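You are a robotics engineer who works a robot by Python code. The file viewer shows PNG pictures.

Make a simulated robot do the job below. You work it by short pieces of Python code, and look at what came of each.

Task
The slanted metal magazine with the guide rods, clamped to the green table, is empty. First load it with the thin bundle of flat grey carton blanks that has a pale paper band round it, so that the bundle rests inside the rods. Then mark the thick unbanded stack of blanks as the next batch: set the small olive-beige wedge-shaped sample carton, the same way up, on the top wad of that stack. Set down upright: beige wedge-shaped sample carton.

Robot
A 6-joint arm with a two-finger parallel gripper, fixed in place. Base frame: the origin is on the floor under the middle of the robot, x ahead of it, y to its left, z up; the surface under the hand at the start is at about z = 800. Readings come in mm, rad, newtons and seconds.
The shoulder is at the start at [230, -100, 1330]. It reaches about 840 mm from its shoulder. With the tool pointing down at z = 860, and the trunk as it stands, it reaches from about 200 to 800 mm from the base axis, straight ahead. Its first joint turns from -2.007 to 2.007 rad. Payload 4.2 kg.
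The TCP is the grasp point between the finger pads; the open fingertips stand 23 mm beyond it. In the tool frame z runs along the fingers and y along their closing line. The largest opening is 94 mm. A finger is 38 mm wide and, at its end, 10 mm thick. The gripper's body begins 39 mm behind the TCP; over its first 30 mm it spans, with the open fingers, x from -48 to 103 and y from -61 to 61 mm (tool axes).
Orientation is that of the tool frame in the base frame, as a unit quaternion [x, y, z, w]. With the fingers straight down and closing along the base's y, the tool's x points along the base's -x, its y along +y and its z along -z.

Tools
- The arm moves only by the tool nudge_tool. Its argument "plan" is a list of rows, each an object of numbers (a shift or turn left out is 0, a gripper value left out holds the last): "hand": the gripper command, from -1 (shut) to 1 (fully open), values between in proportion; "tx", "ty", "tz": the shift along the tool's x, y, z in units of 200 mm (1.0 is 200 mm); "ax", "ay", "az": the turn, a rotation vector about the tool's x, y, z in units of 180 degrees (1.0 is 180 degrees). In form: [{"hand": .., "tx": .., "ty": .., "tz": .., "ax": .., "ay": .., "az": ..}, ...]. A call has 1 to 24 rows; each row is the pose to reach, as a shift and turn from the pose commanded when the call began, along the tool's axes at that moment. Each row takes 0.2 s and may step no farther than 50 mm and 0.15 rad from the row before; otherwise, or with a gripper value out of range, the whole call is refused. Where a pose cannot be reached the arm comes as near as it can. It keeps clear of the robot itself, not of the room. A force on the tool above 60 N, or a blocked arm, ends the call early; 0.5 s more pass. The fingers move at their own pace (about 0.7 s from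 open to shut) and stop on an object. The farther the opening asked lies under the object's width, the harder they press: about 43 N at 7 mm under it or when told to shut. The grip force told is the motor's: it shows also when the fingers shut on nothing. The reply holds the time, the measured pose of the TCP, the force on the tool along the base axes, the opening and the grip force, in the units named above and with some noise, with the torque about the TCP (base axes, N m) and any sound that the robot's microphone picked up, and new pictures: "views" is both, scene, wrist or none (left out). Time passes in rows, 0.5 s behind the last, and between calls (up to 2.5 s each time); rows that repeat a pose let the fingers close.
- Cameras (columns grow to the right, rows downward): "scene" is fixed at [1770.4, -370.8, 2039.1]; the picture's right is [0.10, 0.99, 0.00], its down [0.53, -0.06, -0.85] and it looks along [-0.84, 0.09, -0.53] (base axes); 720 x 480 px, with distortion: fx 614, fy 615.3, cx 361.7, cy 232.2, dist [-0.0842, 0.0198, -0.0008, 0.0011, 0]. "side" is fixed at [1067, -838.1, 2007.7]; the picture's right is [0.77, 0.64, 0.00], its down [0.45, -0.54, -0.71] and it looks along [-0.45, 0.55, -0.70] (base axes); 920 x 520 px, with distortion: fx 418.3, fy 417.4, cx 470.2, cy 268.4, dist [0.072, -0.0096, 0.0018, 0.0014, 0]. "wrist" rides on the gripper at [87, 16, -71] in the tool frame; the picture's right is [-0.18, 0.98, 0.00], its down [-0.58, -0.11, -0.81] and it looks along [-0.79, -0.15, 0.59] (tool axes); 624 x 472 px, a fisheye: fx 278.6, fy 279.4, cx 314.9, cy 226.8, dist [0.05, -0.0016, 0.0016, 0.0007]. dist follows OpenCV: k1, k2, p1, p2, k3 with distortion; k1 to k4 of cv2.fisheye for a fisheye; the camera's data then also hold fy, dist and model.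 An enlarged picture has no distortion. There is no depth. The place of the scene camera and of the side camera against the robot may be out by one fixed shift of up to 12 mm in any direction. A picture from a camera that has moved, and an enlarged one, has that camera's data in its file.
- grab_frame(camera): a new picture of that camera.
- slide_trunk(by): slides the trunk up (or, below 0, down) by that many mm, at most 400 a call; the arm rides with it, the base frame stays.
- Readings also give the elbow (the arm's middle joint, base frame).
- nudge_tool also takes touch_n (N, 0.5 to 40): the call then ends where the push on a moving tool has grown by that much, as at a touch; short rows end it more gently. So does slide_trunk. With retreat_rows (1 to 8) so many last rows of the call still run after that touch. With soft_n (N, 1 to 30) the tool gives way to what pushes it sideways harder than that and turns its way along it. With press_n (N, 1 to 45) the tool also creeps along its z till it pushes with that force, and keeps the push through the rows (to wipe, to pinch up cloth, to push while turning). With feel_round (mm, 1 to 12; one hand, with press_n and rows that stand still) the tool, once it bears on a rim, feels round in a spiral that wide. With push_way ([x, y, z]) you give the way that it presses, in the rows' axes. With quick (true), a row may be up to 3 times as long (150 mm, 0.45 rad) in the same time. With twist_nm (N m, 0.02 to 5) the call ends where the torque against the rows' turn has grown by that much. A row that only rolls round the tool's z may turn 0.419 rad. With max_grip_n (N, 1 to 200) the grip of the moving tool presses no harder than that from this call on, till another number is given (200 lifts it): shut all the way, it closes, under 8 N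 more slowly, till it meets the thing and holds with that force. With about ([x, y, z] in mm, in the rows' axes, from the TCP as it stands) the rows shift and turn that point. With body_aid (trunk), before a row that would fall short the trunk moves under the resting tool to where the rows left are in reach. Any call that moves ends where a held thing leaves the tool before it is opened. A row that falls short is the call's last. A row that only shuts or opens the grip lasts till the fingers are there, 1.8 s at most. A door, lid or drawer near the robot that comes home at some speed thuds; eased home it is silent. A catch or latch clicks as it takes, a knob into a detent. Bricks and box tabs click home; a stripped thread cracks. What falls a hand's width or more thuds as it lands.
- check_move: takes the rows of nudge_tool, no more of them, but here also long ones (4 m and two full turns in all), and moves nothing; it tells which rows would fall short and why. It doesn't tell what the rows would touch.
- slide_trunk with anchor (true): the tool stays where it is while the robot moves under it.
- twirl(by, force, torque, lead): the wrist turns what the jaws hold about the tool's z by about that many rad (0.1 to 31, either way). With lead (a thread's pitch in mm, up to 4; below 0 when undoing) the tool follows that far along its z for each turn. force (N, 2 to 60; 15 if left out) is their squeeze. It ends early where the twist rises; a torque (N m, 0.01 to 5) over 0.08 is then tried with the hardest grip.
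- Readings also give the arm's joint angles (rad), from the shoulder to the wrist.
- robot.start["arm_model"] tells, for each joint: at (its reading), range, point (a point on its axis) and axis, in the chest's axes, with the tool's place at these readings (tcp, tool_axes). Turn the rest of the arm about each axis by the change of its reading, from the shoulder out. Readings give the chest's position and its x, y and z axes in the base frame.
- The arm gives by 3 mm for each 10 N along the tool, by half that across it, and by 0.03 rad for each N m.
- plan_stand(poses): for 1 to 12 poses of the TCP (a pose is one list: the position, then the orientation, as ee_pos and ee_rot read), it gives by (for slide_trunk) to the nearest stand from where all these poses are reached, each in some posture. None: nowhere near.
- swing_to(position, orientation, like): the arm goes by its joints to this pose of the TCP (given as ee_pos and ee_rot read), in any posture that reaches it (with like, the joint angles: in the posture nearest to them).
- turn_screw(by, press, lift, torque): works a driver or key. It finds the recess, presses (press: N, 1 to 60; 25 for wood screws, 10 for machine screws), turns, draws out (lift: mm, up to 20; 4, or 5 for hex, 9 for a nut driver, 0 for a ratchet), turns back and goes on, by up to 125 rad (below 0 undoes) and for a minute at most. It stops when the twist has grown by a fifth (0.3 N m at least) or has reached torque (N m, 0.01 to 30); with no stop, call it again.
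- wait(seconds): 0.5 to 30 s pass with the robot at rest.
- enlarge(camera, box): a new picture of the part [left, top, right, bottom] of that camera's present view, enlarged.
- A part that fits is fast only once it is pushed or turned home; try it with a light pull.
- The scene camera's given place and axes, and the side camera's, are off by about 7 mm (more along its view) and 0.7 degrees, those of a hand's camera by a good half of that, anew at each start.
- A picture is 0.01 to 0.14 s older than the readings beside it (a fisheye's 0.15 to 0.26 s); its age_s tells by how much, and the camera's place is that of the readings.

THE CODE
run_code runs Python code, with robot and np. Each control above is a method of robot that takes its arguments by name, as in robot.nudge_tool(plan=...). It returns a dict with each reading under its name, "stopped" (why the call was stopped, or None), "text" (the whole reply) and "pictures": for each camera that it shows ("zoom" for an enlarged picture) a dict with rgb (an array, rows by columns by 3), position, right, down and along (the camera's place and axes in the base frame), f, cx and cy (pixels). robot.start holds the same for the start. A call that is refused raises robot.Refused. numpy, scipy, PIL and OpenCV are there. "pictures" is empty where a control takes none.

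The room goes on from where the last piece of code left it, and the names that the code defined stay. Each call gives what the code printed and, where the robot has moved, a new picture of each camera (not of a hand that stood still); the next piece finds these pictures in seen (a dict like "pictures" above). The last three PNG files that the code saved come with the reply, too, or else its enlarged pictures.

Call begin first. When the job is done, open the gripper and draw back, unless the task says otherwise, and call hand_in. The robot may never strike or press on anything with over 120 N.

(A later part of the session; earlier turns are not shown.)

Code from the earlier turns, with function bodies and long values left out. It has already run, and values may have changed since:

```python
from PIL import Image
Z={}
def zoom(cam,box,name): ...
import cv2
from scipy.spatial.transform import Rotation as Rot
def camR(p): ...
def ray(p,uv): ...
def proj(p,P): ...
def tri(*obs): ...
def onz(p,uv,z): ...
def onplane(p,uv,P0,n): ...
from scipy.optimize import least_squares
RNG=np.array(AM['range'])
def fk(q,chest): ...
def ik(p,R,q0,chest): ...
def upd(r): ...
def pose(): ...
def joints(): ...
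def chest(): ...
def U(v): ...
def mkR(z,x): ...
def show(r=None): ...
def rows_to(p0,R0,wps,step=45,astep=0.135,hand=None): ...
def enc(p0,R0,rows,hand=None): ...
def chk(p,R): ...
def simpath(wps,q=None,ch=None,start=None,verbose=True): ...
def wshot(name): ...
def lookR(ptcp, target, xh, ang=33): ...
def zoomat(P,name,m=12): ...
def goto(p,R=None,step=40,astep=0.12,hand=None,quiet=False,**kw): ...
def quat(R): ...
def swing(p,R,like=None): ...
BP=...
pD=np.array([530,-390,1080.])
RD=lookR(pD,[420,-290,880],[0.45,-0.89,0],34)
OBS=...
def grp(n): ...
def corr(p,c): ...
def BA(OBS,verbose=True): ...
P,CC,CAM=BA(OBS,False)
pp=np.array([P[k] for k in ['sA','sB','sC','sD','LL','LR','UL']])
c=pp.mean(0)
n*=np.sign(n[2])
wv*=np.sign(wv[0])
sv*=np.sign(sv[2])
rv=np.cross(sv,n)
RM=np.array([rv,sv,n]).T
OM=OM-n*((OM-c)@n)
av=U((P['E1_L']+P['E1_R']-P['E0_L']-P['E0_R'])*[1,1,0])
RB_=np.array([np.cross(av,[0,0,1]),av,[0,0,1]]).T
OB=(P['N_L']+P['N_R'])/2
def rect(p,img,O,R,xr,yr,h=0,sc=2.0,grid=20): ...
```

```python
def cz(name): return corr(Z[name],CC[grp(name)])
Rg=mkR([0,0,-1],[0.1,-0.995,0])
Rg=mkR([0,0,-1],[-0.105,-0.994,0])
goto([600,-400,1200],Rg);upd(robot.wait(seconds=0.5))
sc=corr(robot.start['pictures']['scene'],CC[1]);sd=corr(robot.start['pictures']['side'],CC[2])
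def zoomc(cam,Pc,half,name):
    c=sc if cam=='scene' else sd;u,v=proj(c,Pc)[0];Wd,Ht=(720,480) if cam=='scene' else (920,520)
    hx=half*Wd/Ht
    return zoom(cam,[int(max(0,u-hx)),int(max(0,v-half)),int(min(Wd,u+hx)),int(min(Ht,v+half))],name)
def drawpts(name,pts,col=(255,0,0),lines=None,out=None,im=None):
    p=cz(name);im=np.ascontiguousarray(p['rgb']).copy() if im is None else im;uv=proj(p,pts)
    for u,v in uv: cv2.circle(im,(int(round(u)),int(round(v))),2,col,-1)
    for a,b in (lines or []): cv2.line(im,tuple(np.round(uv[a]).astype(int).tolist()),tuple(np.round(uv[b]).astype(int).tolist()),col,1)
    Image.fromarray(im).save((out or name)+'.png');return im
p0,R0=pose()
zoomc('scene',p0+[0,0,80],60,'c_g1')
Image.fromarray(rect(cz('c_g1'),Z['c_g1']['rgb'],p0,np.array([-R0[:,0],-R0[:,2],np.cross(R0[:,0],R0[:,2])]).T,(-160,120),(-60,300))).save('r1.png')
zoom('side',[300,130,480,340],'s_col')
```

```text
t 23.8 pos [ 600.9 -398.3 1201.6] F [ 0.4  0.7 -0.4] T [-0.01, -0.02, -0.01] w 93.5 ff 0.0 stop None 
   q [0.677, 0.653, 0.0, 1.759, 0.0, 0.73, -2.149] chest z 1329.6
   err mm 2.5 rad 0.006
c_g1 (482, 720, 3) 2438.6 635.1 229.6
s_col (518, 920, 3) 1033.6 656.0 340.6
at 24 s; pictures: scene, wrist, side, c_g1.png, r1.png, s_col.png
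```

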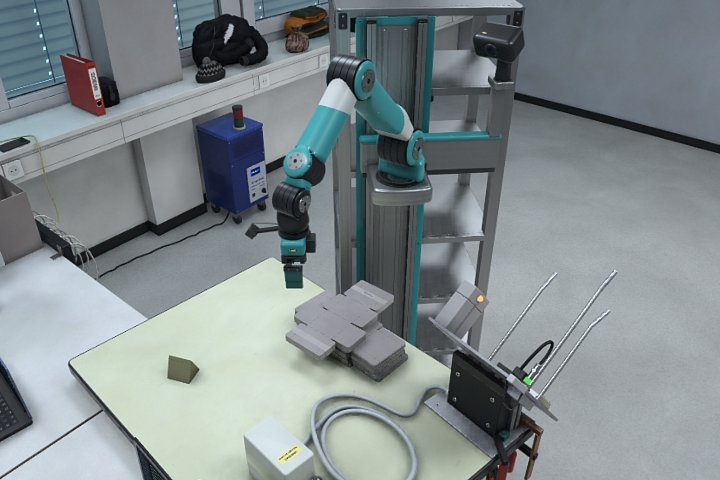

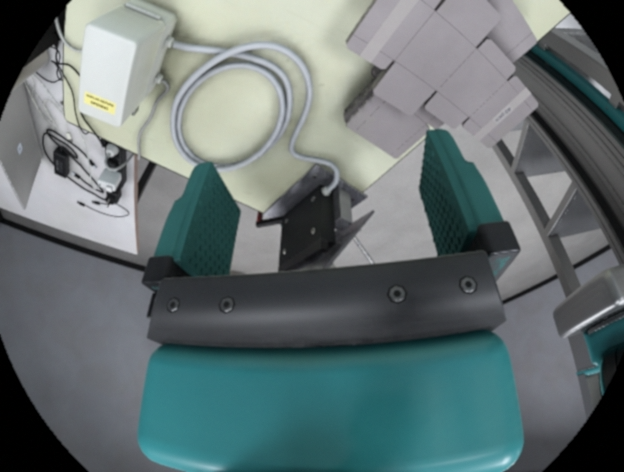

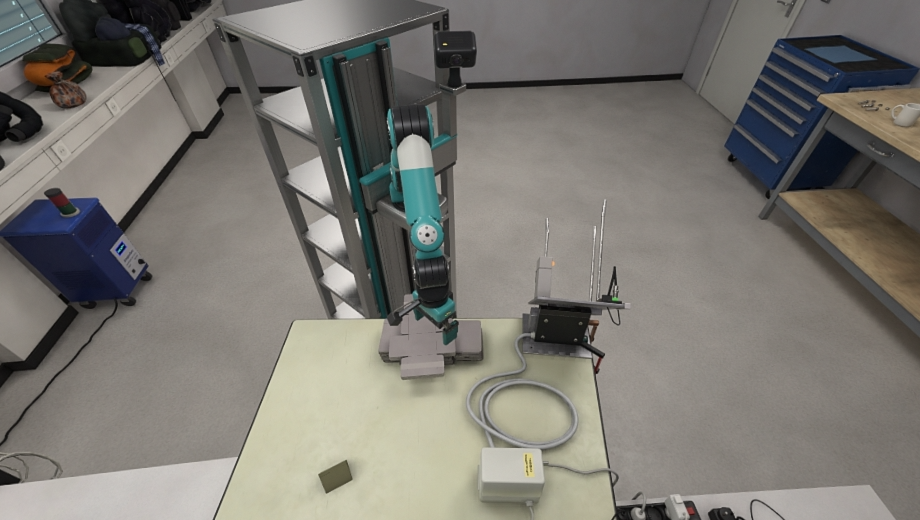

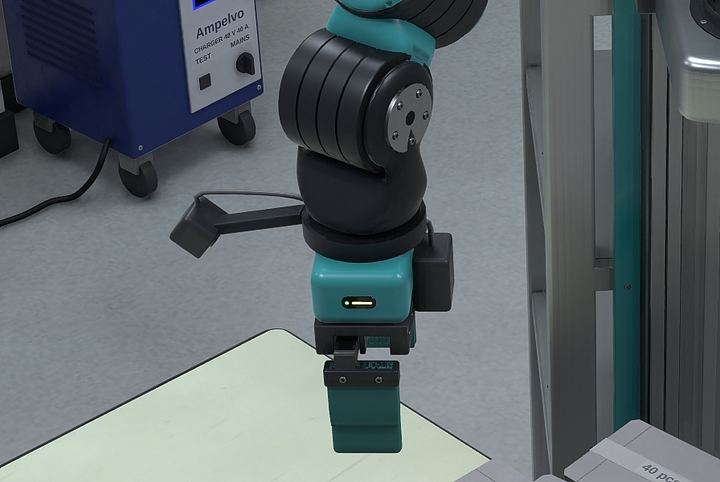

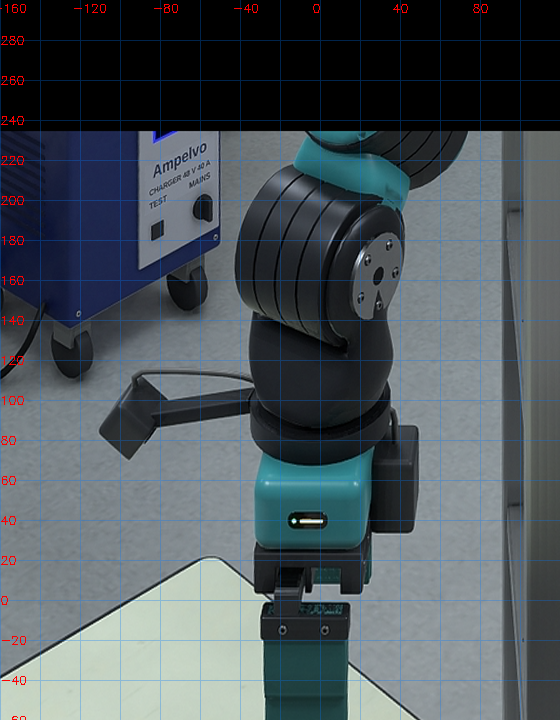

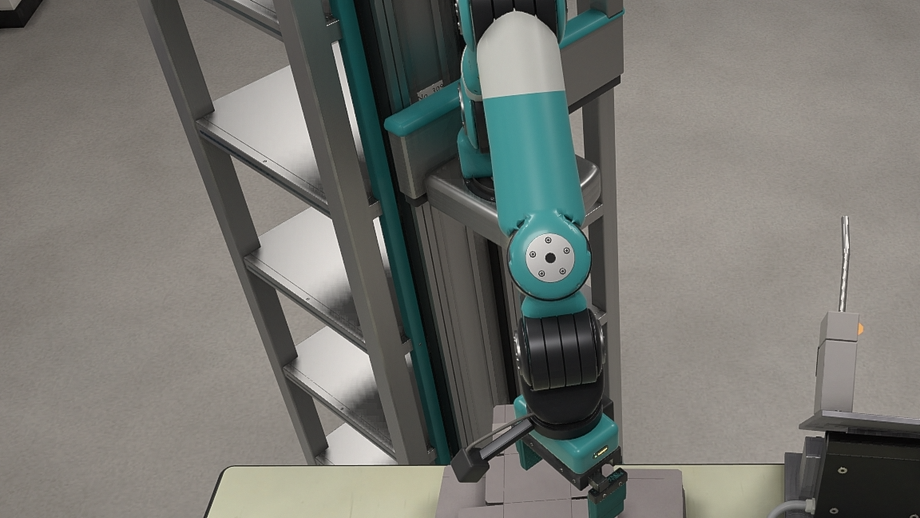

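```python
Rg=mkR([0,0,-1],[-0.995,0.1,0])
goto([600,-400,1200],Rg,hand=-0.55);upd(robot.wait(seconds=0.8));show()
p0,R0=pose()
zoomc('scene',p0+[0,0,60],55,'c_g2')
Image.fromarray(rect(cz('c_g2'),Z['c_g2']['rgb'],p0,np.array([R0[:,1],-R0[:,2],np.cross(R0[:,1],-R0[:,2])]).T,(-120,120),(-60,200),h=19,sc=3,grid=10)).save('r1.png')
tabz=797
big=dict(robot.start['pictures']['side'])
I3=np.eye(3)
Image.fromarray(rect(sd,big['rgb'],np.array([0,0,797.]),I3,(0,1100),(-1000,400),sc=0.7,grid=50)).save('r2.png')
for nm,ua,ub in [('table corner',(273,257),(292,320)),('rack top front L',(336,8),(296,57))]:
    print(nm,*tri((sc,ua),(sd,ub)))
```

```text
t 27.6 pos [ 598.3 -400.  1198.5] F [0.4 0.1 0. ] T [0.01, -0.02, -0.04] w 20.8 ff 0.1 stop None 
   q [0.682, 0.656, 0.0, 1.763, 0.0, 0.712, -0.576] chest z 1329.6
   err mm 2.3 rad 0.013
t 28.4 pos [ 598.4 -400.1 1199. ] F [-0.3  0.  -0.4] T [-0.01, 0.0, 0.01] w 20.8 ff 0.1 stop None 
   q [0.682, 0.656, 0.0, 1.761, 0.0, 0.714, -0.579] chest z 1329.6
c_g2 (482, 720, 3) 2662.6 657.9 193.7
table corner [ -58.2 -495.1  774.2] [1.1 1.1]
rack top front L [  50.6 -260.1 1651.6] [5.1 5.1]
at 28 s; pictures: scene, wrist, side, c_g2.png, r1.png, r2.png
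```

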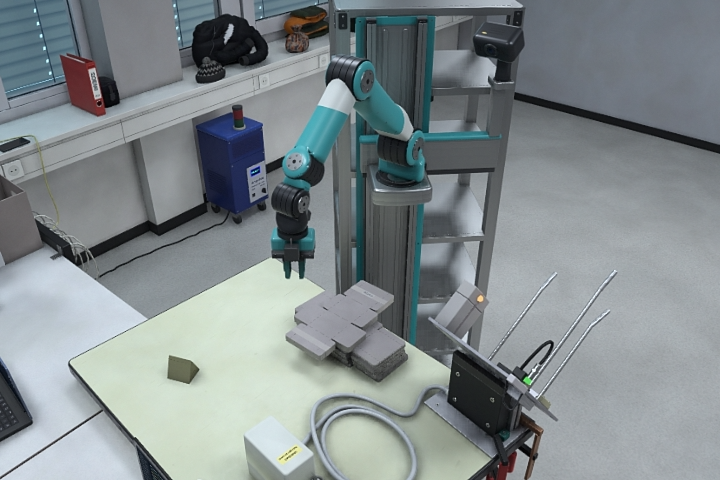

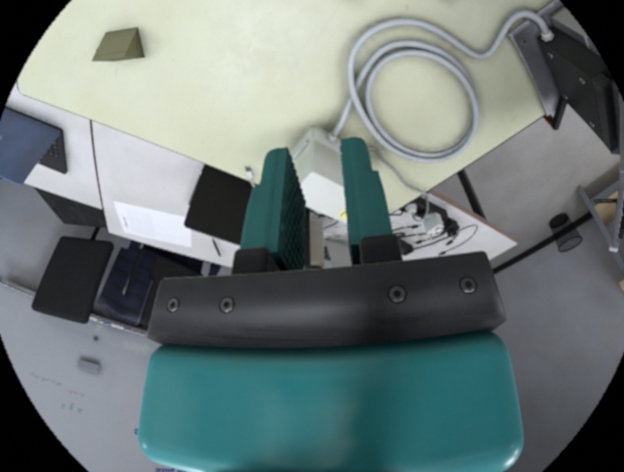

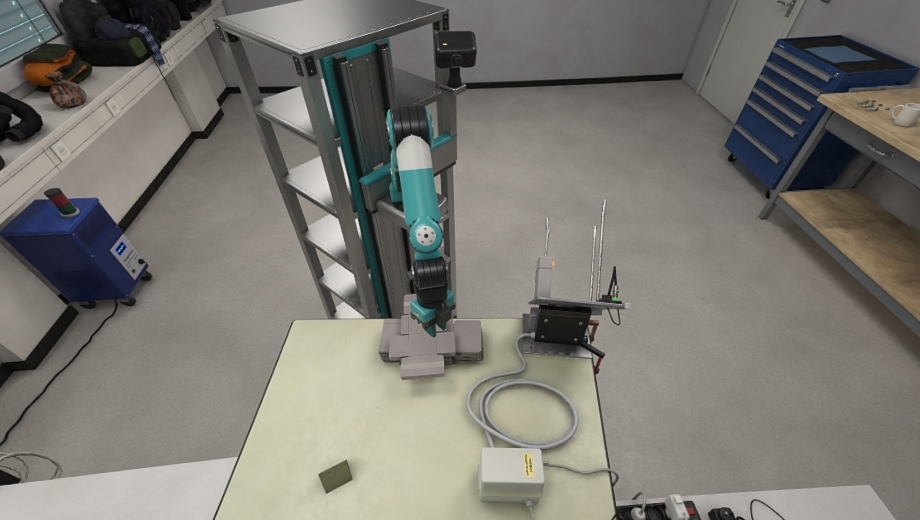

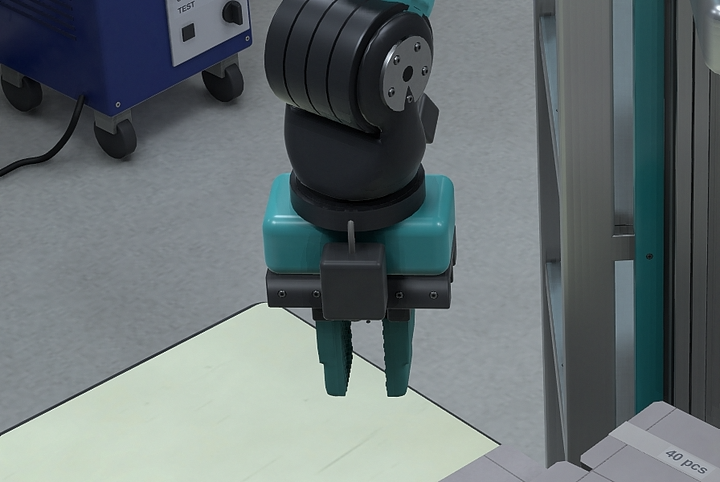

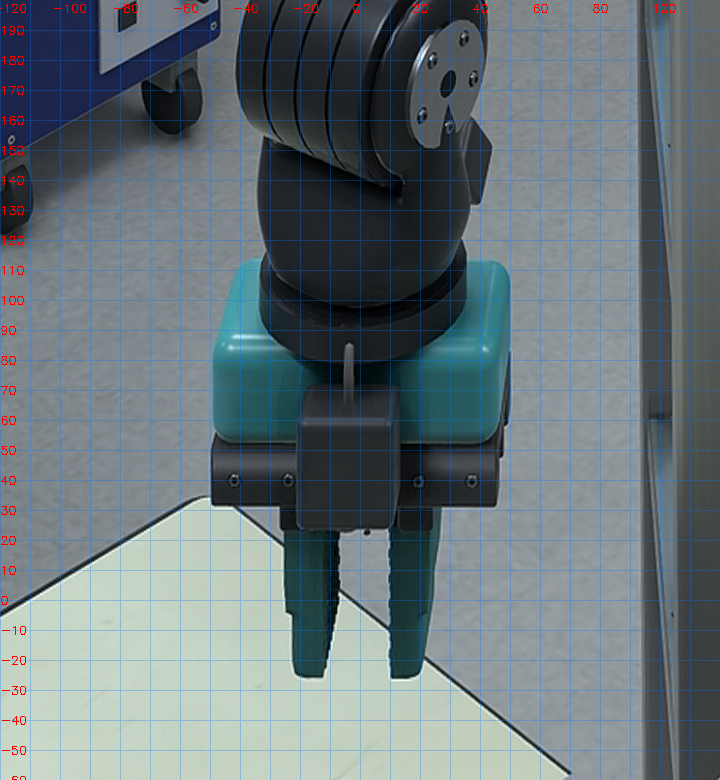

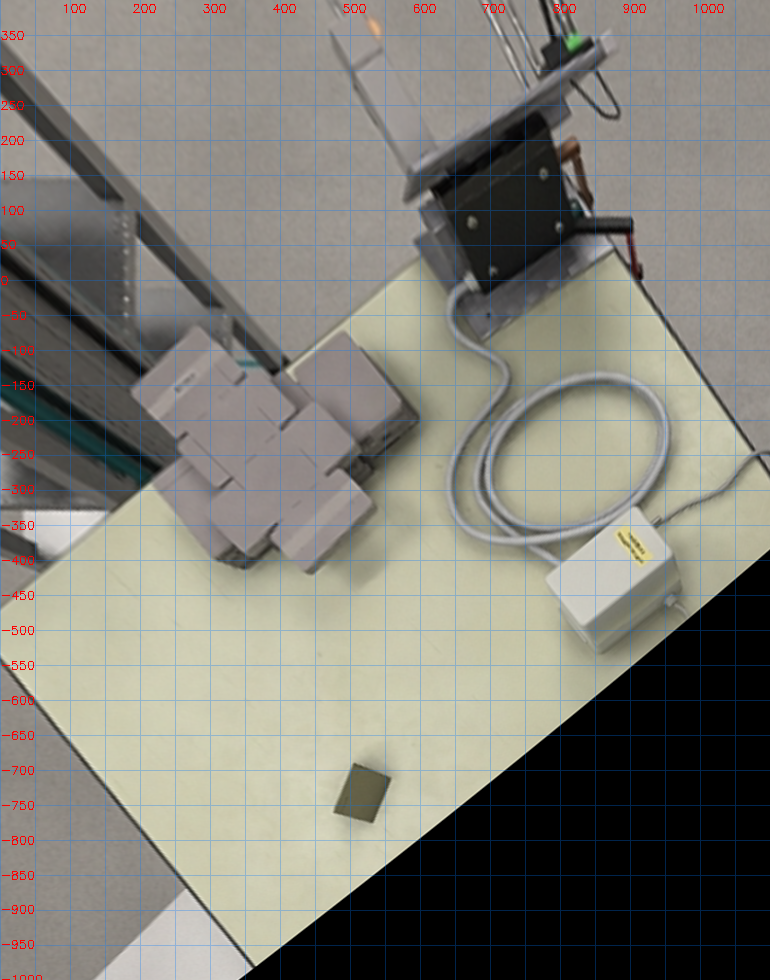

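```python
for nm,ua,ub in [('bar L end',(362,139),(361,177)),('bar R end',(500,135),(455,140)),('col top L',(357,18),(323,58)),('col top R',(434,17),(388,42))]:
    print(nm,*tri((sc,ua),(sd,ub)))
n=U([-0.422,0.654,0.628]);rv=U(np.cross(n,[0,0,1.]));rv*=-np.sign(rv[0]);sv=np.cross(n,rv);RM=np.array([rv,sv,n]).T
c=np.mean([P[k] for k in ['LL','LR','UL','sA','sB','sC','sD']],0)-n*0.8
OM=(P['LL']+P['LR'])/2;OM=OM-n*((OM-c)@n)
print(RM.round(3).tolist(),OM)
for k in ['LL','LR','UL','sA','sB','sC','sD','b1','k1','t1','b3','k3','t3','b2','k2','t2','lamp']: print(k,RM.T@(P[k]-OM))
TH=19.
def grip(phi,r0,a0,side=1):
    # tool pose in bundle frame (origin: near crease, top face)
    ph=np.radians(phi);z=np.array([-np.sin(ph),-np.cos(ph),0]);x=side*np.array([-np.cos(ph),np.sin(ph),0])
    return np.array([r0,a0,-TH/2]),mkR(z,x)
def tool_from(Ob,Rb,g): return Ob+Rb@g[0],Rb@g[1]
rng=np.random.default_rng(0)
def allik(p,R,ch,N=25):
    out=[]
    for _ in range(N):
        q0=rng.uniform(RNG[:,0],RNG[:,1]+1e-9);q,e=ik(p,R,q0,ch)
        if e<0.5 and not any(np.abs(q-o).max()<0.02 for o in out): out.append(q)
    return out
def CH(z): return np.array([230.,0,z])
for phi in [20,30,40]:
    g=grip(phi,0,245)
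    for cz_ in [1390,1250]:
        print('phi',phi,'chest',cz_,'pick',[np.round(q,2).tolist() for q in allik(*tool_from(OB,RB_,g),CH(cz_),14)])
    for cz_ in [1390,1250,1100]:
        for h in [20,380]:
            print('   place chest',cz_,'h',h,[np.round(q,2).tolist() for q in allik(*tool_from(OM+RM@[3,95,h+TH],RM,g),CH(cz_),10)])
```

```text
bar L end [ 102.7 -189.1 1295.5] [6.4 6.4]
bar R end [ 134.3  215.  1287.7] [11.6 11.6]
col top L [  72.5 -203.2 1634.5] [1. 1.]
col top R [  76.6    8.3 1629.7] [3.4 3.4]
[[-0.84, 0.34, -0.422], [-0.542, -0.528, 0.654], [0.0, 0.778, 0.628]] [688.3 172.9 810.6]
LL [125.1   0.7  -2.1]
LR [-125.1   -0.7   -4.1]
UL [125.6 386.    4.4]
sA [106.5  10.8   2.4]
sB [-104.5   10.     0.6]
sC [ -4.3 375.3   2.1]
sD [105.8 375.8   2.3]
b1 [83.6 90.8  3. ]
k1 [ 83.4  92.1 250.4]
t1 [ 86.8  68.8 310.1]
b3 [-82.8  90.2   1.1]
k3 [-81.4  90.8 234.5]
t3 [-86.   63.  294.5]
b2 [-84.9 189.7   2.1]
k2 [-83.2 189.5 298.5]
t2 [-88.6 186.1 358.2]
lamp [ 84.1 320.8 109.7]
phi 20 chest 1390 pick [[-1.83, 2.28, 0.0, 1.53, 0.28, 0.89, 1.35]]
phi 20 chest 1250 pick [[-1.8, 1.96, 0.0, 2.12, 0.25, 0.62, 1.42]]
   place chest 1390 h 20 []
   place chest 1390 h 380 [[-0.39, 0.67, 0.0, 1.74, -0.74, 0.32, -2.8]]
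   place chest 1250 h 20 []
   place chest 1250 h 380 [[-0.37, 0.49, 0.0, 1.53, -0.89, 0.59, -2.5]]
   place chest 1100 h 20 []
   place chest 1100 h 380 []
phi 30 chest 1390 pick [[-1.58, 2.27, 0.0, 1.51, 0.4, 0.9, 1.25]]
phi 30 chest 1250 pick [[-1.55, 1.94, 0.0, 2.1, 0.35, 0.64, 1.35]]
   place chest 1390 h 20 []
   place chest 1390 h 380 [[-0.41, 0.63, 0.0, 1.87, -0.67, 0.08, -2.86]]
   place chest 1250 h 20 []
   place chest 1250 h 380 [[-0.4, 0.41, 0.0, 1.71, -0.74, 0.38, -2.61]]
   place chest 1100 h 20 [[0.16, 0.83, 0.0, 1.24, -1.15, 0.63, -2.76]]
   place chest 1100 h 380 [[-0.37, 0.37, 0.0, 1.23, -1.0, 0.72, -2.17]]
phi 40 chest 1390 pick [[-1.36, 2.25, 0.0, 1.48, 0.5, 0.92, 1.16]]
phi 40 chest 1250 pick [[-1.32, 1.92, 0.0, 2.08, 0.43, 0.67, 1.29]]
   place chest 1390 h 20 [[0.16, 1.34, 0.0, 1.34, -0.92, 0.13, 2.95]]
   place chest 1390 h 380 [[-0.43, 0.6, 0.0, 1.99, -0.61, -0.17, -2.9]]
   place chest 1250 h 20 []
   place chest 1250 h 380 [[-0.43, 0.34, 0.0, 1.85, -0.61, 0.16, -2.67]]
   place chest 1100 h 20 [[0.17, 0.75, 0.0, 1.46, -1.03, 0.4, -2.93]]
   place chest 1100 h 380 [[-0.41, 0.25, 0.0, 1.47, -0.73, 0.54, -2.36]]
at 28 s; pictures: none, as the robot has not moved
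```

```python
for nm,a_,b_,c_ in [('box lo out',(41,303),(169,427),(227,485)),('box lo in',(118,296),(227,431),(268,478)),('box hi in',(134,491),(209,577),(279,597)),('box hi out',(58,495),(149,575),(236,594))]:
    X,e=tri((CAM['w_m1c'],a_),(CAM['w_m2b'],b_),(CAM['w_m3'],c_));print(nm,RM.T@(X-OM),e)
def boxpts(lo,hi,d=10):
    g=[np.linspace(l,h,max(2,int((h-l)/d)+1)) for l,h in zip(lo,hi)];X=np.stack(np.meshgrid(*g,indexing='ij'),-1).reshape(-1,3)
    return X[np.any(np.isclose(X,lo)|np.isclose(X,hi),1)]
BOXES=[([-66,-70,-TH],[66,0,0]),([-105,2,-TH],[105,84,0]),([-71,86,-TH],[80,170,0]),([-65,170,-TH],[65,263.5,0])]
BPTS=np.vstack([boxpts(l,h,8) for l,h in BOXES])
def gpts(w=19):
    return np.vstack([boxpts([-19,w/2,-39],[19,w/2+13,23]),boxpts([-19,-w/2-13,-39],[19,-w/2,23]),boxpts([-27,-49,-97],[27,49,-39]),boxpts([-48,-16,-88],[-27,16,-44]),boxpts([68,-3,-105],[106,35,-55]),boxpts([27,-3,-108],[70,20,-92])])
def dbox(X,lo,hi):
    d=np.maximum(np.array(lo)-X,X-np.array(hi));return np.linalg.norm(np.maximum(d,0),axis=1)+np.minimum(d.max(1),0)
def dseg(X,a,b):
    t=np.clip((X-a)@(b-a)/((b-a)@(b-a)),0,1);return np.linalg.norm(X-a-t[:,None]*(b-a),axis=1)
def env(X,chz):
    M=(X-OM)@RM;B=(X-OB)@RB_;D={}
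    D['plate']=dbox(M,[-125,0,-8],[125,387,2]);D['sbox']=np.minimum(dbox(M,[87,245,0],[125,376,128]),np.linalg.norm(M-[84,321,110],axis=1)-7)
    D['left']=np.minimum(dbox(M,[-130,198,0],[-77,390,30]),dbox(M,[-130,275,0],[-98,320,125]))
    D['rods']=np.min([np.minimum(dseg(X,P['b'+i],P['k'+i]),dseg(X,P['k'+i],P['t'+i]))-5 for i in '123'],0)
    D['stack']=dbox(B,[-155,-15,-90],[195,185,-TH]);D['table']=np.where(B[:,1]<190-0.08*B[:,0],X[:,2]-797,99)
    D['column']=np.minimum(X[:,0]-110,dbox(X,[90,-200,chz-140],[150,220,chz-20]));D['platform']=dbox(X,[130,-180,chz-150],[310,-20,chz-95])
    return D
def armsph(q,ch):
    p,R,pts=fk(q,ch);S=[];r=[]
    for a,b,rad in [(pts[1],pts[3],48),(pts[3],pts[4],45),(pts[4],pts[5],43),(pts[5],p-R[:,2]*115,42)]:
        for t in np.linspace(0,1,8): S.append(a+(b-a)*t);r.append(rad)
    return np.array(S),np.array(r)
def clear(q,ch,g=None,w=19):
    p,R,_=fk(q,ch);out={}
    G=p+gpts(w)@R.T;S,r=armsph(q,ch)
    d=env(G,ch[2]);k=min(d,key=lambda k:d[k].min());out['grip']=(k,round(d[k].min()))
    d=env(S[4:],ch[2]);k=min(d,key=lambda k:(d[k]-r[4:]).min());out['arm']=(k,round((d[k]-r[4:]).min()))
    if g is not None:
        Rb=R@g[1].T;B=p+(BPTS-g[0])@Rb.T;d=env(B,ch[2]);d['arm']=np.min(np.linalg.norm(B[:,None]-S[None,:24],axis=2)-r[:24],1)
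        k=min(d,key=lambda k:d[k].min());out['bundle']=(k,round(d[k].min()))
    return out
def simc(start,wps,q,ch,g=None,every=1,w=19,step=50,astep=0.17):
    for i,(pk,Rk) in enumerate(rows_to(*start,wps,step,astep)):
        q,e=ik(pk,Rk,q,ch)
        if i%every==0 or e>0.5: print(pk,np.round(q,2).tolist(),'e%.1f'%e,clear(q,ch,g,w))
    return q
G1=grip(28,0,250)
for cz_ in [1000,1050,1100,1150]:
    print(cz_)
    q=np.array([-0.37,0.37,0.0,1.23,-1.0,0.72,-2.17])
    for h,ds in [(390,0),(200,0),(100,0),(42,0),(42,25),(14,25),(14,60)]:
        p_,R_=tool_from(OM+RM@[3,95+ds,h+TH],RM,G1);q,e=ik(p_,R_,q,CH(cz_));print('  ',h,ds,np.round(q,2).tolist(),round(e,1),clear(q,CH(cz_),G1))
```

```text
box lo out [125.7 267.7 121.3] [0.8 1.7 0.9]
box lo in [ 88.5 266.9 120.2] [0.7 0.6 0.5]
box hi in [ 88.2 362.9 122. ] [1.5 3.1 4.3]
box hi out [126.  360.9 122.7] [0.7 0.9 0.3]
1000
   390 0 [-0.35, 0.54, 0.0, 0.57, -1.45, 0.86, -1.54] 36.6 {'grip': ('table', 99), 'arm': ('table', 51), 'bundle': ('rods', 27)}
   200 0 [-0.05, 0.61, 0.0, 0.86, -1.47, 0.77, -1.97] 7.1 {'grip': ('sbox', 43), 'arm': ('table', 51), 'bundle': ('rods', -3)}
   100 0 [0.08, 0.72, 0.0, 0.89, -1.47, 0.75, -2.17] 5.9 {'grip': ('sbox', 8), 'arm': ('sbox', 30), 'bundle': ('rods', -3)}
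   42 0 [0.15, 0.8, 0.0, 0.87, -1.47, 0.75, -2.26] 8.9 {'grip': ('plate', 2), 'arm': ('sbox', 27), 'bundle': ('rods', -3)}
   42 25 [0.17, 0.78, 0.0, 0.86, -1.47, 0.75, -2.25] 23.5 {'grip': ('plate', 3), 'arm': ('sbox', 39), 'bundle': ('rods', -1)}
   14 25 [0.2, 0.83, 0.0, 0.84, -1.47, 0.75, -2.28] 25.8 {'grip': ('plate', -2), 'arm': ('plate', 30), 'bundle': ('rods', -1)}
   14 60 [0.22, 0.8, 0.0, 0.81, -1.47, 0.74, -2.27] 46.4 {'grip': ('plate', 2), 'arm': ('plate', 49), 'bundle': ('left', -13)}
1050
   390 0 [-0.35, 0.59, 0.0, 0.59, -1.47, 0.86, -1.57] 7.4 {'grip': ('table', 99), 'arm': ('table', 51), 'bundle': ('rods', 27)}
   200 0 [-0.06, 0.55, 0.0, 1.15, -1.27, 0.73, -2.27] 0.0 {'grip': ('sbox', 46), 'arm': ('table', 51), 'bundle': ('rods', 0)}
   100 0 [0.08, 0.69, 0.0, 1.13, -1.29, 0.72, -2.43] 0.0 {'grip': ('sbox', 12), 'arm': ('sbox', 35), 'bundle': ('rods', 1)}
   42 0 [0.15, 0.81, 0.0, 1.04, -1.34, 0.73, -2.47] 0.0 {'grip': ('plate', 0), 'arm': ('sbox', 35), 'bundle': ('rods', 1)}
   42 25 [0.17, 0.86, 0.0, 0.85, -1.47, 0.75, -2.3] 3.9 {'grip': ('plate', 3), 'arm': ('table', 51), 'bundle': ('rods', -1)}
   14 25 [0.2, 0.91, 0.0, 0.82, -1.47, 0.75, -2.33] 7.3 {'grip': ('plate', 0), 'arm': ('plate', 41), 'bundle': ('left', -4)}
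   14 60 [0.23, 0.88, 0.0, 0.8, -1.47, 0.75, -2.32] 27.1 {'grip': ('plate', 2), 'arm': ('table', 51), 'bundle': ('left', -11)}
1100
   390 0 [-0.37, 0.42, 0.0, 1.11, -1.11, 0.78, -2.05] 0.0 {'grip': ('table', 99), 'arm': ('table', 51), 'bundle': ('rods', 28)}
   200 0 [-0.06, 0.53, 0.0, 1.37, -1.11, 0.65, -2.5] 0.0 {'grip': ('sbox', 46), 'arm': ('table', 51), 'bundle': ('rods', 0)}
   100 0 [0.07, 0.69, 0.0, 1.31, -1.15, 0.65, -2.65] 0.0 {'grip': ('sbox', 12), 'arm': ('sbox', 35), 'bundle': ('rods', 1)}
   42 0 [0.14, 0.81, 0.0, 1.22, -1.19, 0.67, -2.69] 0.0 {'grip': ('plate', 0), 'arm': ('sbox', 35), 'bundle': ('rods', 1)}
   42 25 [0.17, 0.85, 0.0, 1.07, -1.3, 0.72, -2.56] 0.0 {'grip': ('plate', 5), 'arm': ('table', 51), 'bundle': ('rods', -3)}
   14 25 [0.2, 0.92, 0.0, 0.97, -1.34, 0.73, -2.54] 0.0 {'grip': ('plate', -1), 'arm': ('plate', 45), 'bundle': ('left', -6)}
   14 60 [0.23, 0.97, 0.0, 0.78, -1.47, 0.75, -2.37] 10.0 {'grip': ('plate', 0), 'arm': ('table', 51), 'bundle': ('left', -13)}
1150
   390 0 [-0.38, 0.37, 0.0, 1.36, -0.94, 0.67, -2.28] 0.0 {'grip': ('table', 99), 'arm': ('table', 51), 'bundle': ('rods', 28)}
   200 0 [-0.07, 0.55, 0.0, 1.51, -1.01, 0.57, -2.67] 0.0 {'grip': ('sbox', 46), 'arm': ('table', 51), 'bundle': ('rods', 0)}
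   100 0 [0.06, 0.73, 0.0, 1.42, -1.05, 0.58, -2.81] 0.0 {'grip': ('sbox', 12), 'arm': ('sbox', 35), 'bundle': ('rods', 1)}
   42 0 [0.14, 0.85, 0.0, 1.31, -1.09, 0.61, -2.85] 0.0 {'grip': ('plate', 0), 'arm': ('sbox', 35), 'bundle': ('rods', 1)}
   42 25 [0.16, 0.87, 0.0, 1.21, -1.16, 0.66, -2.76] 0.0 {'grip': ('plate', 5), 'arm': ('table', 51), 'bundle': ('rods', -3)}
   14 25 [0.19, 0.94, 0.0, 1.12, -1.2, 0.68, -2.75] 0.0 {'grip': ('plate', -1), 'arm': ('plate', 45), 'bundle': ('left', -6)}
   14 60 [0.23, 1.02, 0.0, 0.86, -1.38, 0.74, -2.52] 0.0 {'grip': ('plate', -1), 'arm': ('table', 51), 'bundle': ('left', -14)}
at 28 s; pictures: none, as the robot has not moved
```

```python
G1=grip(30,0,250)
pG,RG=tool_from(OB,RB_,G1);print(pG,RG.round(2).tolist())
chz=1330
pPre=pG-RG[:,2]*80
qPre,e=ik(pPre,RG,[-1.58,2.2,0,1.6,0.4,0.9,1.25],CH(chz));print(qPre.round(2).tolist(),e,clear(qPre,CH(chz),None,60))
q=simc((pPre,RG),[(pG,RG)],qPre,CH(chz),None,w=60)
def Rbun(az,pitch):
    # az: azimuth of bundle r axis (deg); pitch: lift of the long end (deg)
    return Rot.from_euler('ZX',[az,pitch],degrees=True).as_matrix()
print(np.degrees(np.arctan2(RB_[1,0],RB_[0,0])),np.degrees(np.arctan2(RM[1,0],RM[0,0]))%360,np.degrees(np.arccos(RM[2,2])))
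az0=np.degrees(np.arctan2(RB_[1,0],RB_[0,0]))
pTop,RTop=tool_from(OM+RM@[3,95,400+TH],RM,G1);print(pTop)
def TP(p,az,pit): return (np.array(p,float),Rbun(az,pit)@G1[1])
WPS=[(pG+[0,0,50],RG),TP([370,-200,1000],45,15),TP([450,-210,1130],45,45),TP([500,-210,1250],50,75),TP([520,-190,1290],90,90),TP([520,-150,1320],150,90),TP([520,-100,1400],200,85),TP([540,50,1480],212.8,65),TP([600,200,1430],212.8,51),(pTop,RTop)]
q=simc((pG,RG),WPS,q,CH(chz),G1)
```

```text
[ 300.  -172.1  871.1] [[-0.97, 0.0, 0.25], [-0.25, 0.0, -0.97], [0.0, -1.0, 0.0]]
[-1.67, 2.0, 0.0, 1.69, 0.3, 1.0, 1.32] 3.1619377558508977e-13 {'grip': ('column', 40), 'arm': ('column', 7)}
[ 289.9 -133.4  871.1] [-1.63, 2.05, 0.0, 1.75, 0.31, 0.89, 1.32] e0.0 {'grip': ('column', 51), 'arm': ('column', 19)}
[ 300.  -172.1  871.1] [-1.58, 2.11, 0.0, 1.78, 0.35, 0.79, 1.32] e0.0 {'grip': ('stack', 36), 'arm': ('column', 30)}
44.749602800628026 212.8325325819273 51.10153321046901
[ 630.4  257.  1336.2]
[ 300.  -172.1  921.1] [-1.57, 2.0, 0.0, 1.99, 0.34, 0.7, 1.35] e0.0 {'grip': ('stack', 51), 'arm': ('column', 32), 'bundle': ('stack', 50)}
[ 323.4 -181.4  947.4] [-1.42, 1.93, 0.0, 2.13, 0.47, 0.51, 1.25] e0.0 {'grip': ('stack', 63), 'arm': ('platform', 50), 'bundle': ('stack', 55)}
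[ 346.7 -190.7  973.7] [-1.24, 1.86, 0.0, 2.26, 0.61, 0.34, 1.16] e0.0 {'grip': ('stack', 82), 'arm': ('platform', 49), 'bundle': ('stack', 63)}
[ 370. -200. 1000.] [-1.05, 1.78, 0.0, 2.38, 0.75, 0.18, 1.06] e0.0 {'grip': ('table', 99), 'arm': ('platform', 46), 'bundle': ('stack', 73)}
[ 390.  -202.5 1032.5] [-0.89, 1.63, 0.0, 2.53, 0.84, 0.02, 0.94] e0.0 {'grip': ('platform', 80), 'arm': ('platform', 38), 'bundle': ('stack', 79)}
[ 410. -205. 1065.] [-0.7, 1.45, 0.0, 2.57, 0.91, -0.03, 0.69] e16.6 {'grip': ('platform', 52), 'arm': ('platform', 40), 'bundle': ('stack', 79)}
[ 430.  -207.5 1097.5] [-0.53, 1.22, 0.0, 2.57, 0.91, -0.02, 0.36] e31.3 {'grip': ('platform', 37), 'arm': ('table', 51), 'bundle': ('table', 82)}
[ 450. -210. 1130.] [-0.39, 0.96, 0.0, 2.57, 0.85, 0.03, 0.01] e31.9 {'grip': ('platform', 53), 'arm': ('table', 51), 'bundle': ('table', 86)}
[ 462.5 -210.  1160. ] [-0.29, 0.73, 0.0, 2.57, 0.78, 0.12, -0.3] e26.7 {'grip': ('platform', 69), 'arm': ('table', 51), 'bundle': ('stack', 77)}
[ 475. -210. 1190.] [-0.22, 0.54, 0.0, 2.57, 0.71, 0.22, -0.55] e12.1 {'grip': ('platform', 81), 'arm': ('table', 51), 'bundle': ('stack', 58)}
[ 487.5 -210.  1220. ] [-0.16, 0.39, 0.0, 2.53, 0.66, 0.36, -0.79] e0.0 {'grip': ('platform', 109), 'arm': ('table', 51), 'bundle': ('stack', 59)}
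[ 500. -210. 1250.] [-0.1, 0.31, 0.0, 2.42, 0.64, 0.55, -1.01] e0.0 {'grip': ('platform', 150), 'arm': ('table', 51), 'bundle': ('stack', 77)}
[ 504. -206. 1258.] [-0.11, 0.28, 0.0, 2.42, 0.65, 0.55, -1.16] e0.0 {'grip': ('platform', 155), 'arm': ('table', 51), 'bundle': ('stack', 80)}
[ 508. -202. 1266.] [-0.13, 0.25, 0.0, 2.41, 0.65, 0.55, -1.31] e0.0 {'grip': ('platform', 162), 'arm': ('table', 51), 'bundle': ('stack', 85)}
[ 512. -198. 1274.] [-0.14, 0.22, 0.0, 2.41, 0.65, 0.56, -1.46] e0.0 {'grip': ('platform', 170), 'arm': ('table', 51), 'bundle': ('stack', 92)}
[ 516. -194. 1282.] [-0.15, 0.19, 0.0, 2.4, 0.64, 0.56, -1.62] e0.0 {'grip': ('platform', 175), 'arm': ('table', 51), 'bundle': ('arm', 99)}
[ 520. -190. 1290.] [-0.15, 0.16, 0.0, 2.39, 0.63, 0.57, -1.77] e0.0 {'grip': ('platform', 178), 'arm': ('table', 51), 'bundle': ('arm', 99)}
[ 520.  -184.3 1294.3] [-0.17, 0.12, 0.0, 2.43, 0.61, 0.51, -1.88] e0.0 {'grip': ('platform', 174), 'arm': ('table', 51), 'bundle': ('arm', 99)}
[ 520.  -178.6 1298.6] [-0.18, 0.07, 0.0, 2.47, 0.59, 0.46, -1.99] e0.0 {'grip': ('platform', 172), 'arm': ('table', 51), 'bundle': ('arm', 99)}
[ 520.  -172.9 1302.9] [-0.19, 0.03, 0.0, 2.5, 0.55, 0.41, -2.11] e0.0 {'grip': ('table', 99), 'arm': ('table', 51), 'bundle': ('arm', 99)}
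[ 520.  -167.1 1307.1] [-0.18, -0.02, 0.0, 2.53, 0.51, 0.36, -2.24] e0.0 {'grip': ('table', 99), 'arm': ('table', 51), 'bundle': ('arm', 99)}
[ 520.  -161.4 1311.4] [-0.16, -0.07, 0.0, 2.55, 0.45, 0.32, -2.38] e0.0 {'grip': ('table', 99), 'arm': ('table', 51), 'bundle': ('arm', 99)}
[ 520.  -155.7 1315.7] [-0.13, -0.11, 0.0, 2.57, 0.38, 0.28, -2.53] e0.1 {'grip': ('table', 99), 'arm': ('table', 51), 'bundle': ('arm', 99)}
[ 520. -150. 1320.] [-0.07, -0.15, 0.0, 2.57, 0.3, 0.27, -2.69] e3.1 {'grip': ('table', 99), 'arm': ('table', 51), 'bundle': ('arm', 99)}
[ 520.  -141.7 1333.3] [-0.01, -0.21, 0.0, 2.56, 0.19, 0.29, -2.85] e0.0 {'grip': ('table', 99), 'arm': ('column', 36), 'bundle': ('arm', 99)}
[ 520.  -133.3 1346.7] [0.06, -0.25, 0.0, 2.54, 0.06, 0.34, -3.0] e0.0 {'grip': ('table', 99), 'arm': ('column', 20), 'bundle': ('arm', 99)}
[ 520. -125. 1360.] [-0.01, -0.29, 0.0, 2.52, 0.05, 0.39, -3.0] e24.7 {'grip': ('table', 99), 'arm': ('column', 8), 'bundle': ('sbox', 78)}
[ 520.  -116.7 1373.3] [-0.08, -0.31, 0.0, 2.5, 0.02, 0.44, -3.0] e49.4 {'grip': ('table', 99), 'arm': ('column', -1), 'bundle': ('sbox', 58)}
[ 520.  -108.3 1386.7] [-0.11, -0.31, 0.0, 2.44, -0.05, 0.51, -3.0] e73.9 {'grip': ('table', 99), 'arm': ('column', -1), 'bundle': ('sbox', 38)}
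[ 520. -100. 1400.] [0.05, -0.31, 0.0, 2.3, -0.36, 0.72, -3.0] e95.4 {'grip': ('table', 99), 'arm': ('column', -1), 'bundle': ('sbox', 50)}
[ 525.   -62.5 1420. ] [0.18, -0.27, 0.0, 2.2, -0.63, 0.8, -3.0] e63.3 {'grip': ('table', 99), 'arm': ('column', 13), 'bundle': ('platform', 77)}
[ 530.  -25. 1440.] [0.16, -0.23, 0.0, 2.17, -0.73, 0.78, -3.0] e31.0 {'grip': ('table', 99), 'arm': ('column', 28), 'bundle': ('platform', 87)}
[ 535.    12.5 1460. ] [0.12, -0.19, 0.0, 2.15, -0.8, 0.74, -3.0] e0.1 {'grip': ('table', 99), 'arm': ('column', 43), 'bundle': ('arm', 99)}
[ 540.   50. 1480.] [0.05, -0.13, 0.0, 2.05, -0.91, 0.73, -2.85] e0.0 {'grip': ('table', 99), 'arm': ('table', 51), 'bundle': ('arm', 99)}
[ 555.    87.5 1467.5] [-0.07, -0.05, 0.0, 2.03, -0.86, 0.65, -2.8] e0.0 {'grip': ('table', 99), 'arm': ('table', 51), 'bundle': ('arm', 99)}
[ 570.  125. 1455.] [-0.17, 0.04, 0.0, 1.99, -0.82, 0.57, -2.74] e0.0 {'grip': ('table', 99), 'arm': ('table', 51), 'bundle': ('arm', 99)}
[ 585.   162.5 1442.5] [-0.25, 0.14, 0.0, 1.93, -0.81, 0.49, -2.69] e0.0 {'grip': ('table', 99), 'arm': ('table', 51), 'bundle': ('rods', 91)}
[ 600.  200. 1430.] [-0.32, 0.24, 0.0, 1.86, -0.8, 0.42, -2.63] e0.0 {'grip': ('table', 99), 'arm': ('table', 51), 'bundle': ('rods', 83)}
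[ 610.1  219.  1398.7] [-0.36, 0.31, 0.0, 1.86, -0.75, 0.35, -2.67] e0.0 {'grip': ('table', 99), 'arm': ('table', 51), 'bundle': ('rods', 64)}
[ 620.3  238.  1367.5] [-0.4, 0.4, 0.0, 1.84, -0.71, 0.29, -2.7] e0.0 {'grip': ('table', 99), 'arm': ('table', 51), 'bundle': ('rods', 49)}
[ 630.4  257.  1336.2] [-0.43, 0.48, 0.0, 1.81, -0.67, 0.23, -2.72] e0.0 {'grip': ('table', 99), 'arm': ('table', 51), 'bundle': ('rods', 37)}
at 28 s; pictures: none, as the robot has not moved
```

```python
qG,e=ik(pG,RG,qPre,CH(1330))
WA=[(pG+[0,0,50],RG),TP([400,-190,960],45,5),TP([490,-220,1040],45,25),TP([550,-260,1160],50,55),TP([580,-270,1280],60,85)]
q=simc((pG,RG),WA,qG,CH(1330),G1,every=2)
print('trunk down')
for z in [1280,1230,1180]:
    q,e=ik(*WA[-1],q,CH(z));print(z,q.round(2).tolist(),e)
WB=[TP([580,-250,1290],120,88),TP([570,-200,1330],170,80),TP([570,-100,1430],200,68),TP([570,60,1480],212.8,58),TP([600,200,1430],212.8,51),(pTop,RTop)]
q=simc(WA[-1],WB,q,CH(1180),G1,every=2)
print('approach to pre-grasp')
WP=[([520,-150,1150],mkR([0,0,-1],[-1,0,0])),([380,40,1020],mkR([0.1,-0.5,-0.85],[-0.97,-0.25,0])),(pPre+[10,0,20],mkR([0.25,-0.97,-0.2],[-0.97,-0.25,0])),(pPre,RG)]
q=simc(pose(),WP,joints(),CH(1330),None,w=60,every=2)
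```

```text
[ 300.  -172.1  921.1] [-1.57, 2.0, 0.0, 1.99, 0.34, 0.7, 1.35] e0.0 {'grip': ('stack', 51), 'arm': ('column', 32), 'bundle': ('stack', 50)}
[ 366.7 -184.   947. ] [-1.18, 1.94, 0.0, 2.08, 0.75, 0.49, 1.09] e0.0 {'grip': ('stack', 50), 'arm': ('platform', 38), 'bundle': ('stack', 64)}
[ 430.  -200.   986.7] [-0.81, 1.76, 0.0, 2.22, 1.03, 0.22, 0.85] e0.0 {'grip': ('stack', 81), 'arm': ('platform', 39), 'bundle': ('stack', 82)}
[ 490. -220. 1040.] [-0.48, 1.44, 0.0, 2.36, 1.12, -0.03, 0.47] e0.0 {'grip': ('platform', 98), 'arm': ('table', 51), 'bundle': ('arm', 99)}
[ 520. -240. 1100.] [-0.26, 1.07, 0.0, 2.45, 0.99, -0.14, -0.04] e0.0 {'grip': ('platform', 87), 'arm': ('table', 51), 'bundle': ('table', 90)}
[ 550. -260. 1160.] [-0.06, 0.71, 0.0, 2.38, 0.78, 0.02, -0.67] e0.0 {'grip': ('platform', 137), 'arm': ('table', 51), 'bundle': ('table', 95)}
[ 565. -265. 1220.] [0.04, 0.5, 0.0, 2.25, 0.67, 0.34, -1.16] e0.0 {'grip': ('sbox', 194), 'arm': ('table', 51), 'bundle': ('stack', 93)}
[ 580. -270. 1280.] [0.1, 0.42, 0.0, 2.03, 0.7, 0.71, -1.58] e0.0 {'grip': ('sbox', 230), 'arm': ('table', 51), 'bundle': ('arm', 99)}
trunk down
1280 [0.08, 0.34, 0.0, 1.96, 0.8, 0.83, -1.71] 2.6017024136842825e-13
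1230 [0.07, 0.29, 0.0, 1.86, 0.95, 0.94, -1.89] 2.464593253624539e-13
1180 [0.04, 0.28, 0.0, 1.71, 1.17, 1.03, -2.13] 1.463193083659819e-13
[ 580.  -267.1 1281.4] [0.03, 0.22, 0.0, 1.78, 1.08, 0.97, -2.17] e0.0 {'grip': ('sbox', 231), 'arm': ('table', 51), 'bundle': ('arm', 99)}
[ 580.  -261.4 1284.3] [0.03, 0.12, 0.0, 1.89, 0.91, 0.87, -2.3] e0.0 {'grip': ('sbox', 228), 'arm': ('table', 51), 'bundle': ('arm', 99)}
[ 580.  -255.7 1287.1] [0.06, 0.03, 0.0, 1.97, 0.73, 0.78, -2.46] e0.0 {'grip': ('sbox', 229), 'arm': ('table', 51), 'bundle': ('arm', 99)}
[ 580. -250. 1290.] [0.12, -0.05, 0.0, 2.04, 0.53, 0.72, -2.65] e0.0 {'grip': ('sbox', 227), 'arm': ('table', 51), 'bundle': ('arm', 99)}
[ 576.7 -233.3 1303.3] [0.23, -0.14, 0.0, 2.07, 0.25, 0.71, -2.8] e0.0 {'grip': ('sbox', 228), 'arm': ('table', 51), 'bundle': ('arm', 99)}
[ 573.3 -216.7 1316.7] [0.38, -0.19, 0.0, 2.08, -0.09, 0.74, -2.94] e0.0 {'grip': ('sbox', 223), 'arm': ('column', 43), 'bundle': ('arm', 99)}
[ 570. -200. 1330.] [0.55, -0.19, 0.0, 2.03, -0.5, 0.8, -3.0] e10.0 {'grip': ('sbox', 221), 'arm': ('column', 48), 'bundle': ('plate', 67)}
[ 570. -150. 1380.] [0.6, -0.13, 0.0, 1.85, -0.96, 0.93, -2.82] e0.0 {'grip': ('sbox', 228), 'arm': ('table', 51), 'bundle': ('sbox', 23)}
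[ 570. -100. 1430.] [0.55, -0.0, 0.0, 1.57, -1.47, 0.93, -2.47] e5.7 {'grip': ('sbox', 246), 'arm': ('table', 51), 'bundle': ('sbox', 28)}
[ 570.   -60.  1442.5] [0.43, -0.01, 0.0, 1.54, -1.47, 0.91, -2.38] e11.4 {'grip': ('table', 99), 'arm': ('table', 51), 'bundle': ('sbox', 60)}
[ 570.  -20. 1455.] [0.31, 0.01, 0.0, 1.5, -1.47, 0.89, -2.28] e15.6 {'grip': ('table', 99), 'arm': ('table', 51), 'bundle': ('arm', 99)}
[ 570.    20.  1467.5] [0.19, 0.03, 0.0, 1.44, -1.47, 0.86, -2.19] e18.8 {'grip': ('table', 99), 'arm': ('table', 51), 'bundle': ('arm', 99)}
[ 570.   60. 1480.] [0.08, 0.07, 0.0, 1.37, -1.47, 0.84, -2.1] e21.4 {'grip': ('table', 99), 'arm': ('table', 51), 'bundle': ('arm', 99)}
[ 577.5   95.  1467.5] [-0.0, 0.13, 0.0, 1.3, -1.47, 0.83, -2.02] e4.5 {'grip': ('table', 99), 'arm': ('table', 51), 'bundle': ('arm', 99)}
[ 585.  130. 1455.] [-0.1, 0.16, 0.0, 1.31, -1.36, 0.81, -2.05] e0.0 {'grip': ('table', 99), 'arm': ('table', 51), 'bundle': ('arm', 99)}
[ 600.  200. 1430.] [-0.28, 0.23, 0.0, 1.34, -1.12, 0.74, -2.12] e0.0 {'grip': ('table', 99), 'arm': ('table', 51), 'bundle': ('rods', 83)}
[ 620.3  238.  1367.5] [-0.38, 0.29, 0.0, 1.47, -0.9, 0.63, -2.33] e0.0 {'grip': ('table', 99), 'arm': ('table', 51), 'bundle': ('rods', 49)}
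approach to pre-grasp
[ 585.3 -358.4 1190.8] [0.63, 0.6, 0.0, 1.92, -0.0, 0.61, -0.54] e0.0 {'grip': ('platform', 219), 'arm': ('table', 51)}
[ 559.2 -275.1 1174.5] [0.49, 0.52, 0.0, 2.18, 0.0, 0.44, -0.44] e0.0 {'grip': ('platform', 155), 'arm': ('table', 51)}
[ 533.1 -191.7 1158.2] [0.29, 0.48, 0.0, 2.38, 0.0, 0.28, -0.28] e0.0 {'grip': ('platform', 117), 'arm': ('table', 51)}
[ 496.7 -118.3 1128.3] [-0.02, 0.54, 0.0, 2.55, 0.09, 0.05, -0.03] e0.0 {'grip': ('platform', 78), 'arm': ('table', 51)}
[ 473.3  -86.7 1106.7] [-0.24, 0.64, 0.0, 2.57, 0.18, -0.02, 0.17] e10.1 {'grip': ('platform', 63), 'arm': ('table', 51)}
[ 450.  -55. 1085.] [-0.48, 0.75, 0.0, 2.57, 0.25, -0.05, 0.4] e14.3 {'grip': ('platform', 42), 'arm': ('table', 51)}
[ 426.7  -23.3 1063.3] [-0.73, 0.86, 0.0, 2.57, 0.3, -0.07, 0.63] e6.2 {'grip': ('platform', 28), 'arm': ('table', 51)}
[ 403.3    8.3 1041.7] [-0.95, 0.95, 0.0, 2.51, 0.32, 0.0, 0.8] e0.0 {'grip': ('platform', 65), 'arm': ('table', 51)}
[361.9  13.1 994.2] [-1.23, 1.2, 0.0, 2.36, 0.36, 0.19, 1.03] e0.0 {'grip': ('platform', 98), 'arm': ('table', 51)}
[325.8 -40.8 942.7] [-1.42, 1.53, 0.0, 2.19, 0.37, 0.4, 1.21] e0.0 {'grip': ('column', 87), 'arm': ('table', 51)}
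[289.7 -94.7 891.1] [-1.6, 1.86, 0.0, 1.91, 0.29, 0.72, 1.33] e0.0 {'grip': ('column', 50), 'arm': ('column', 22)}
[279.7 -94.7 871.1] [-1.67, 2.0, 0.0, 1.69, 0.3, 1.0, 1.32] e0.0 {'grip': ('column', 40), 'arm': ('column', 7)}
at 28 s; pictures: none, as the robot has not moved
```

```python
pPre=pG+[10,80,0]
WP=[([545,-150,1150],mkR([0,0,-1],[-1,0,0])),([490,20,1080],mkR([0.03,-0.2,-0.98],[-0.97,-0.25,0])),([400,50,1000],mkR([0.1,-0.5,-0.85],[-0.97,-0.25,0])),(pPre+[15,20,30],mkR([0.25,-0.97,-0.25],[-0.97,-0.25,0])),(pPre,RG)]
q=simc(pose(),WP,joints(),CH(1330),None,w=60,every=3)
def chkw(wps):
    p0,R0=pose(); r=robot.check_move(plan=enc(p0,R0,[(np.array(p,float),R) for p,R in wps])); print(r['text']); return r
r=chkw(WP+[(pG,RG)])
def H(w): return float(np.clip(w/93.5*2-1,-1,1))
if 'every row is in reach' in r['text']:
    for p_,R_ in WP[:4]:
        if not goto(p_,R_,hand=H(60),step=30,astep=0.1)['ok']: break
```

```text
[ 589.5 -358.4 1190.8] [0.62, 0.6, 0.0, 1.91, -0.0, 0.62, -0.54] e0.0 {'grip': ('platform', 222), 'arm': ('table', 51)}
[ 562.8 -233.4 1166.3] [0.38, 0.52, 0.0, 2.23, 0.0, 0.39, -0.35] e0.0 {'grip': ('platform', 149), 'arm': ('table', 51)}
[ 531.2 -107.5 1132.5] [-0.02, 0.55, 0.0, 2.43, 0.05, 0.16, -0.05] e0.0 {'grip': ('table', 99), 'arm': ('table', 51)}
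[ 490.   20. 1080.] [-0.59, 0.74, 0.0, 2.4, 0.18, 0.08, 0.34] e0.0 {'grip': ('platform', 81), 'arm': ('table', 51)}
[ 400.   50. 1000.] [-1.09, 1.1, 0.0, 2.31, 0.33, 0.16, 0.87] e0.0 {'grip': ('table', 99), 'arm': ('table', 51)}
[355.  -23.2 940.7] [-1.33, 1.5, 0.0, 2.14, 0.45, 0.41, 1.1] e0.0 {'grip': ('table', 99), 'arm': ('table', 51)}
[317.5 -82.1 886.1] [-1.52, 1.9, 0.0, 1.8, 0.46, 0.83, 1.18] e0.0 {'grip': ('column', 78), 'arm': ('column', 41)}
every row is in reach
t 30.6 pos [ 545.  -152.7 1150.9] F [ 0.3 -0.6  0.3] T [-0.01, 0.0, 0.02] w 60.1 ff 0.0 stop None 
   q [0.159, 0.51, 0.0, 2.361, 0.002, 0.278, -0.159] chest z 1329.6
   err mm 2.8 rad 0.007
t 32.4 pos [ 491.1   22.5 1081. ] F [0.3 0.  0.6] T [0.0, 0.03, -0.01] w 60.1 ff 0.1 stop None 
   q [-0.595, 0.737, 0.0, 2.405, 0.18, 0.08, 0.337] chest z 1329.6
   err mm 2.9 rad 0.010
t 33.9 pos [398.9  49.5 999.8] F [-0.7  0.2  0.5] T [0.0, 0.03, 0.01] w 60.1 ff 0.1 stop None 
   q [-1.094, 1.098, 0.0, 2.313, 0.33, 0.166, 0.864] chest z 1329.6
   err mm 1.2 rad 0.005
t 36.0 pos [323.9 -72.1 901.4] F [0.5 0.3 0.1] T [-0.02, 0.0, -0.04] w 60.1 ff 0.0 stop None 
   q [-1.475, 1.792, 0.0, 1.929, 0.443, 0.684, 1.19] chest z 1329.6
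   err mm 1.2 rad 0.005
at 36 s; pictures: scene, wrist, side
```

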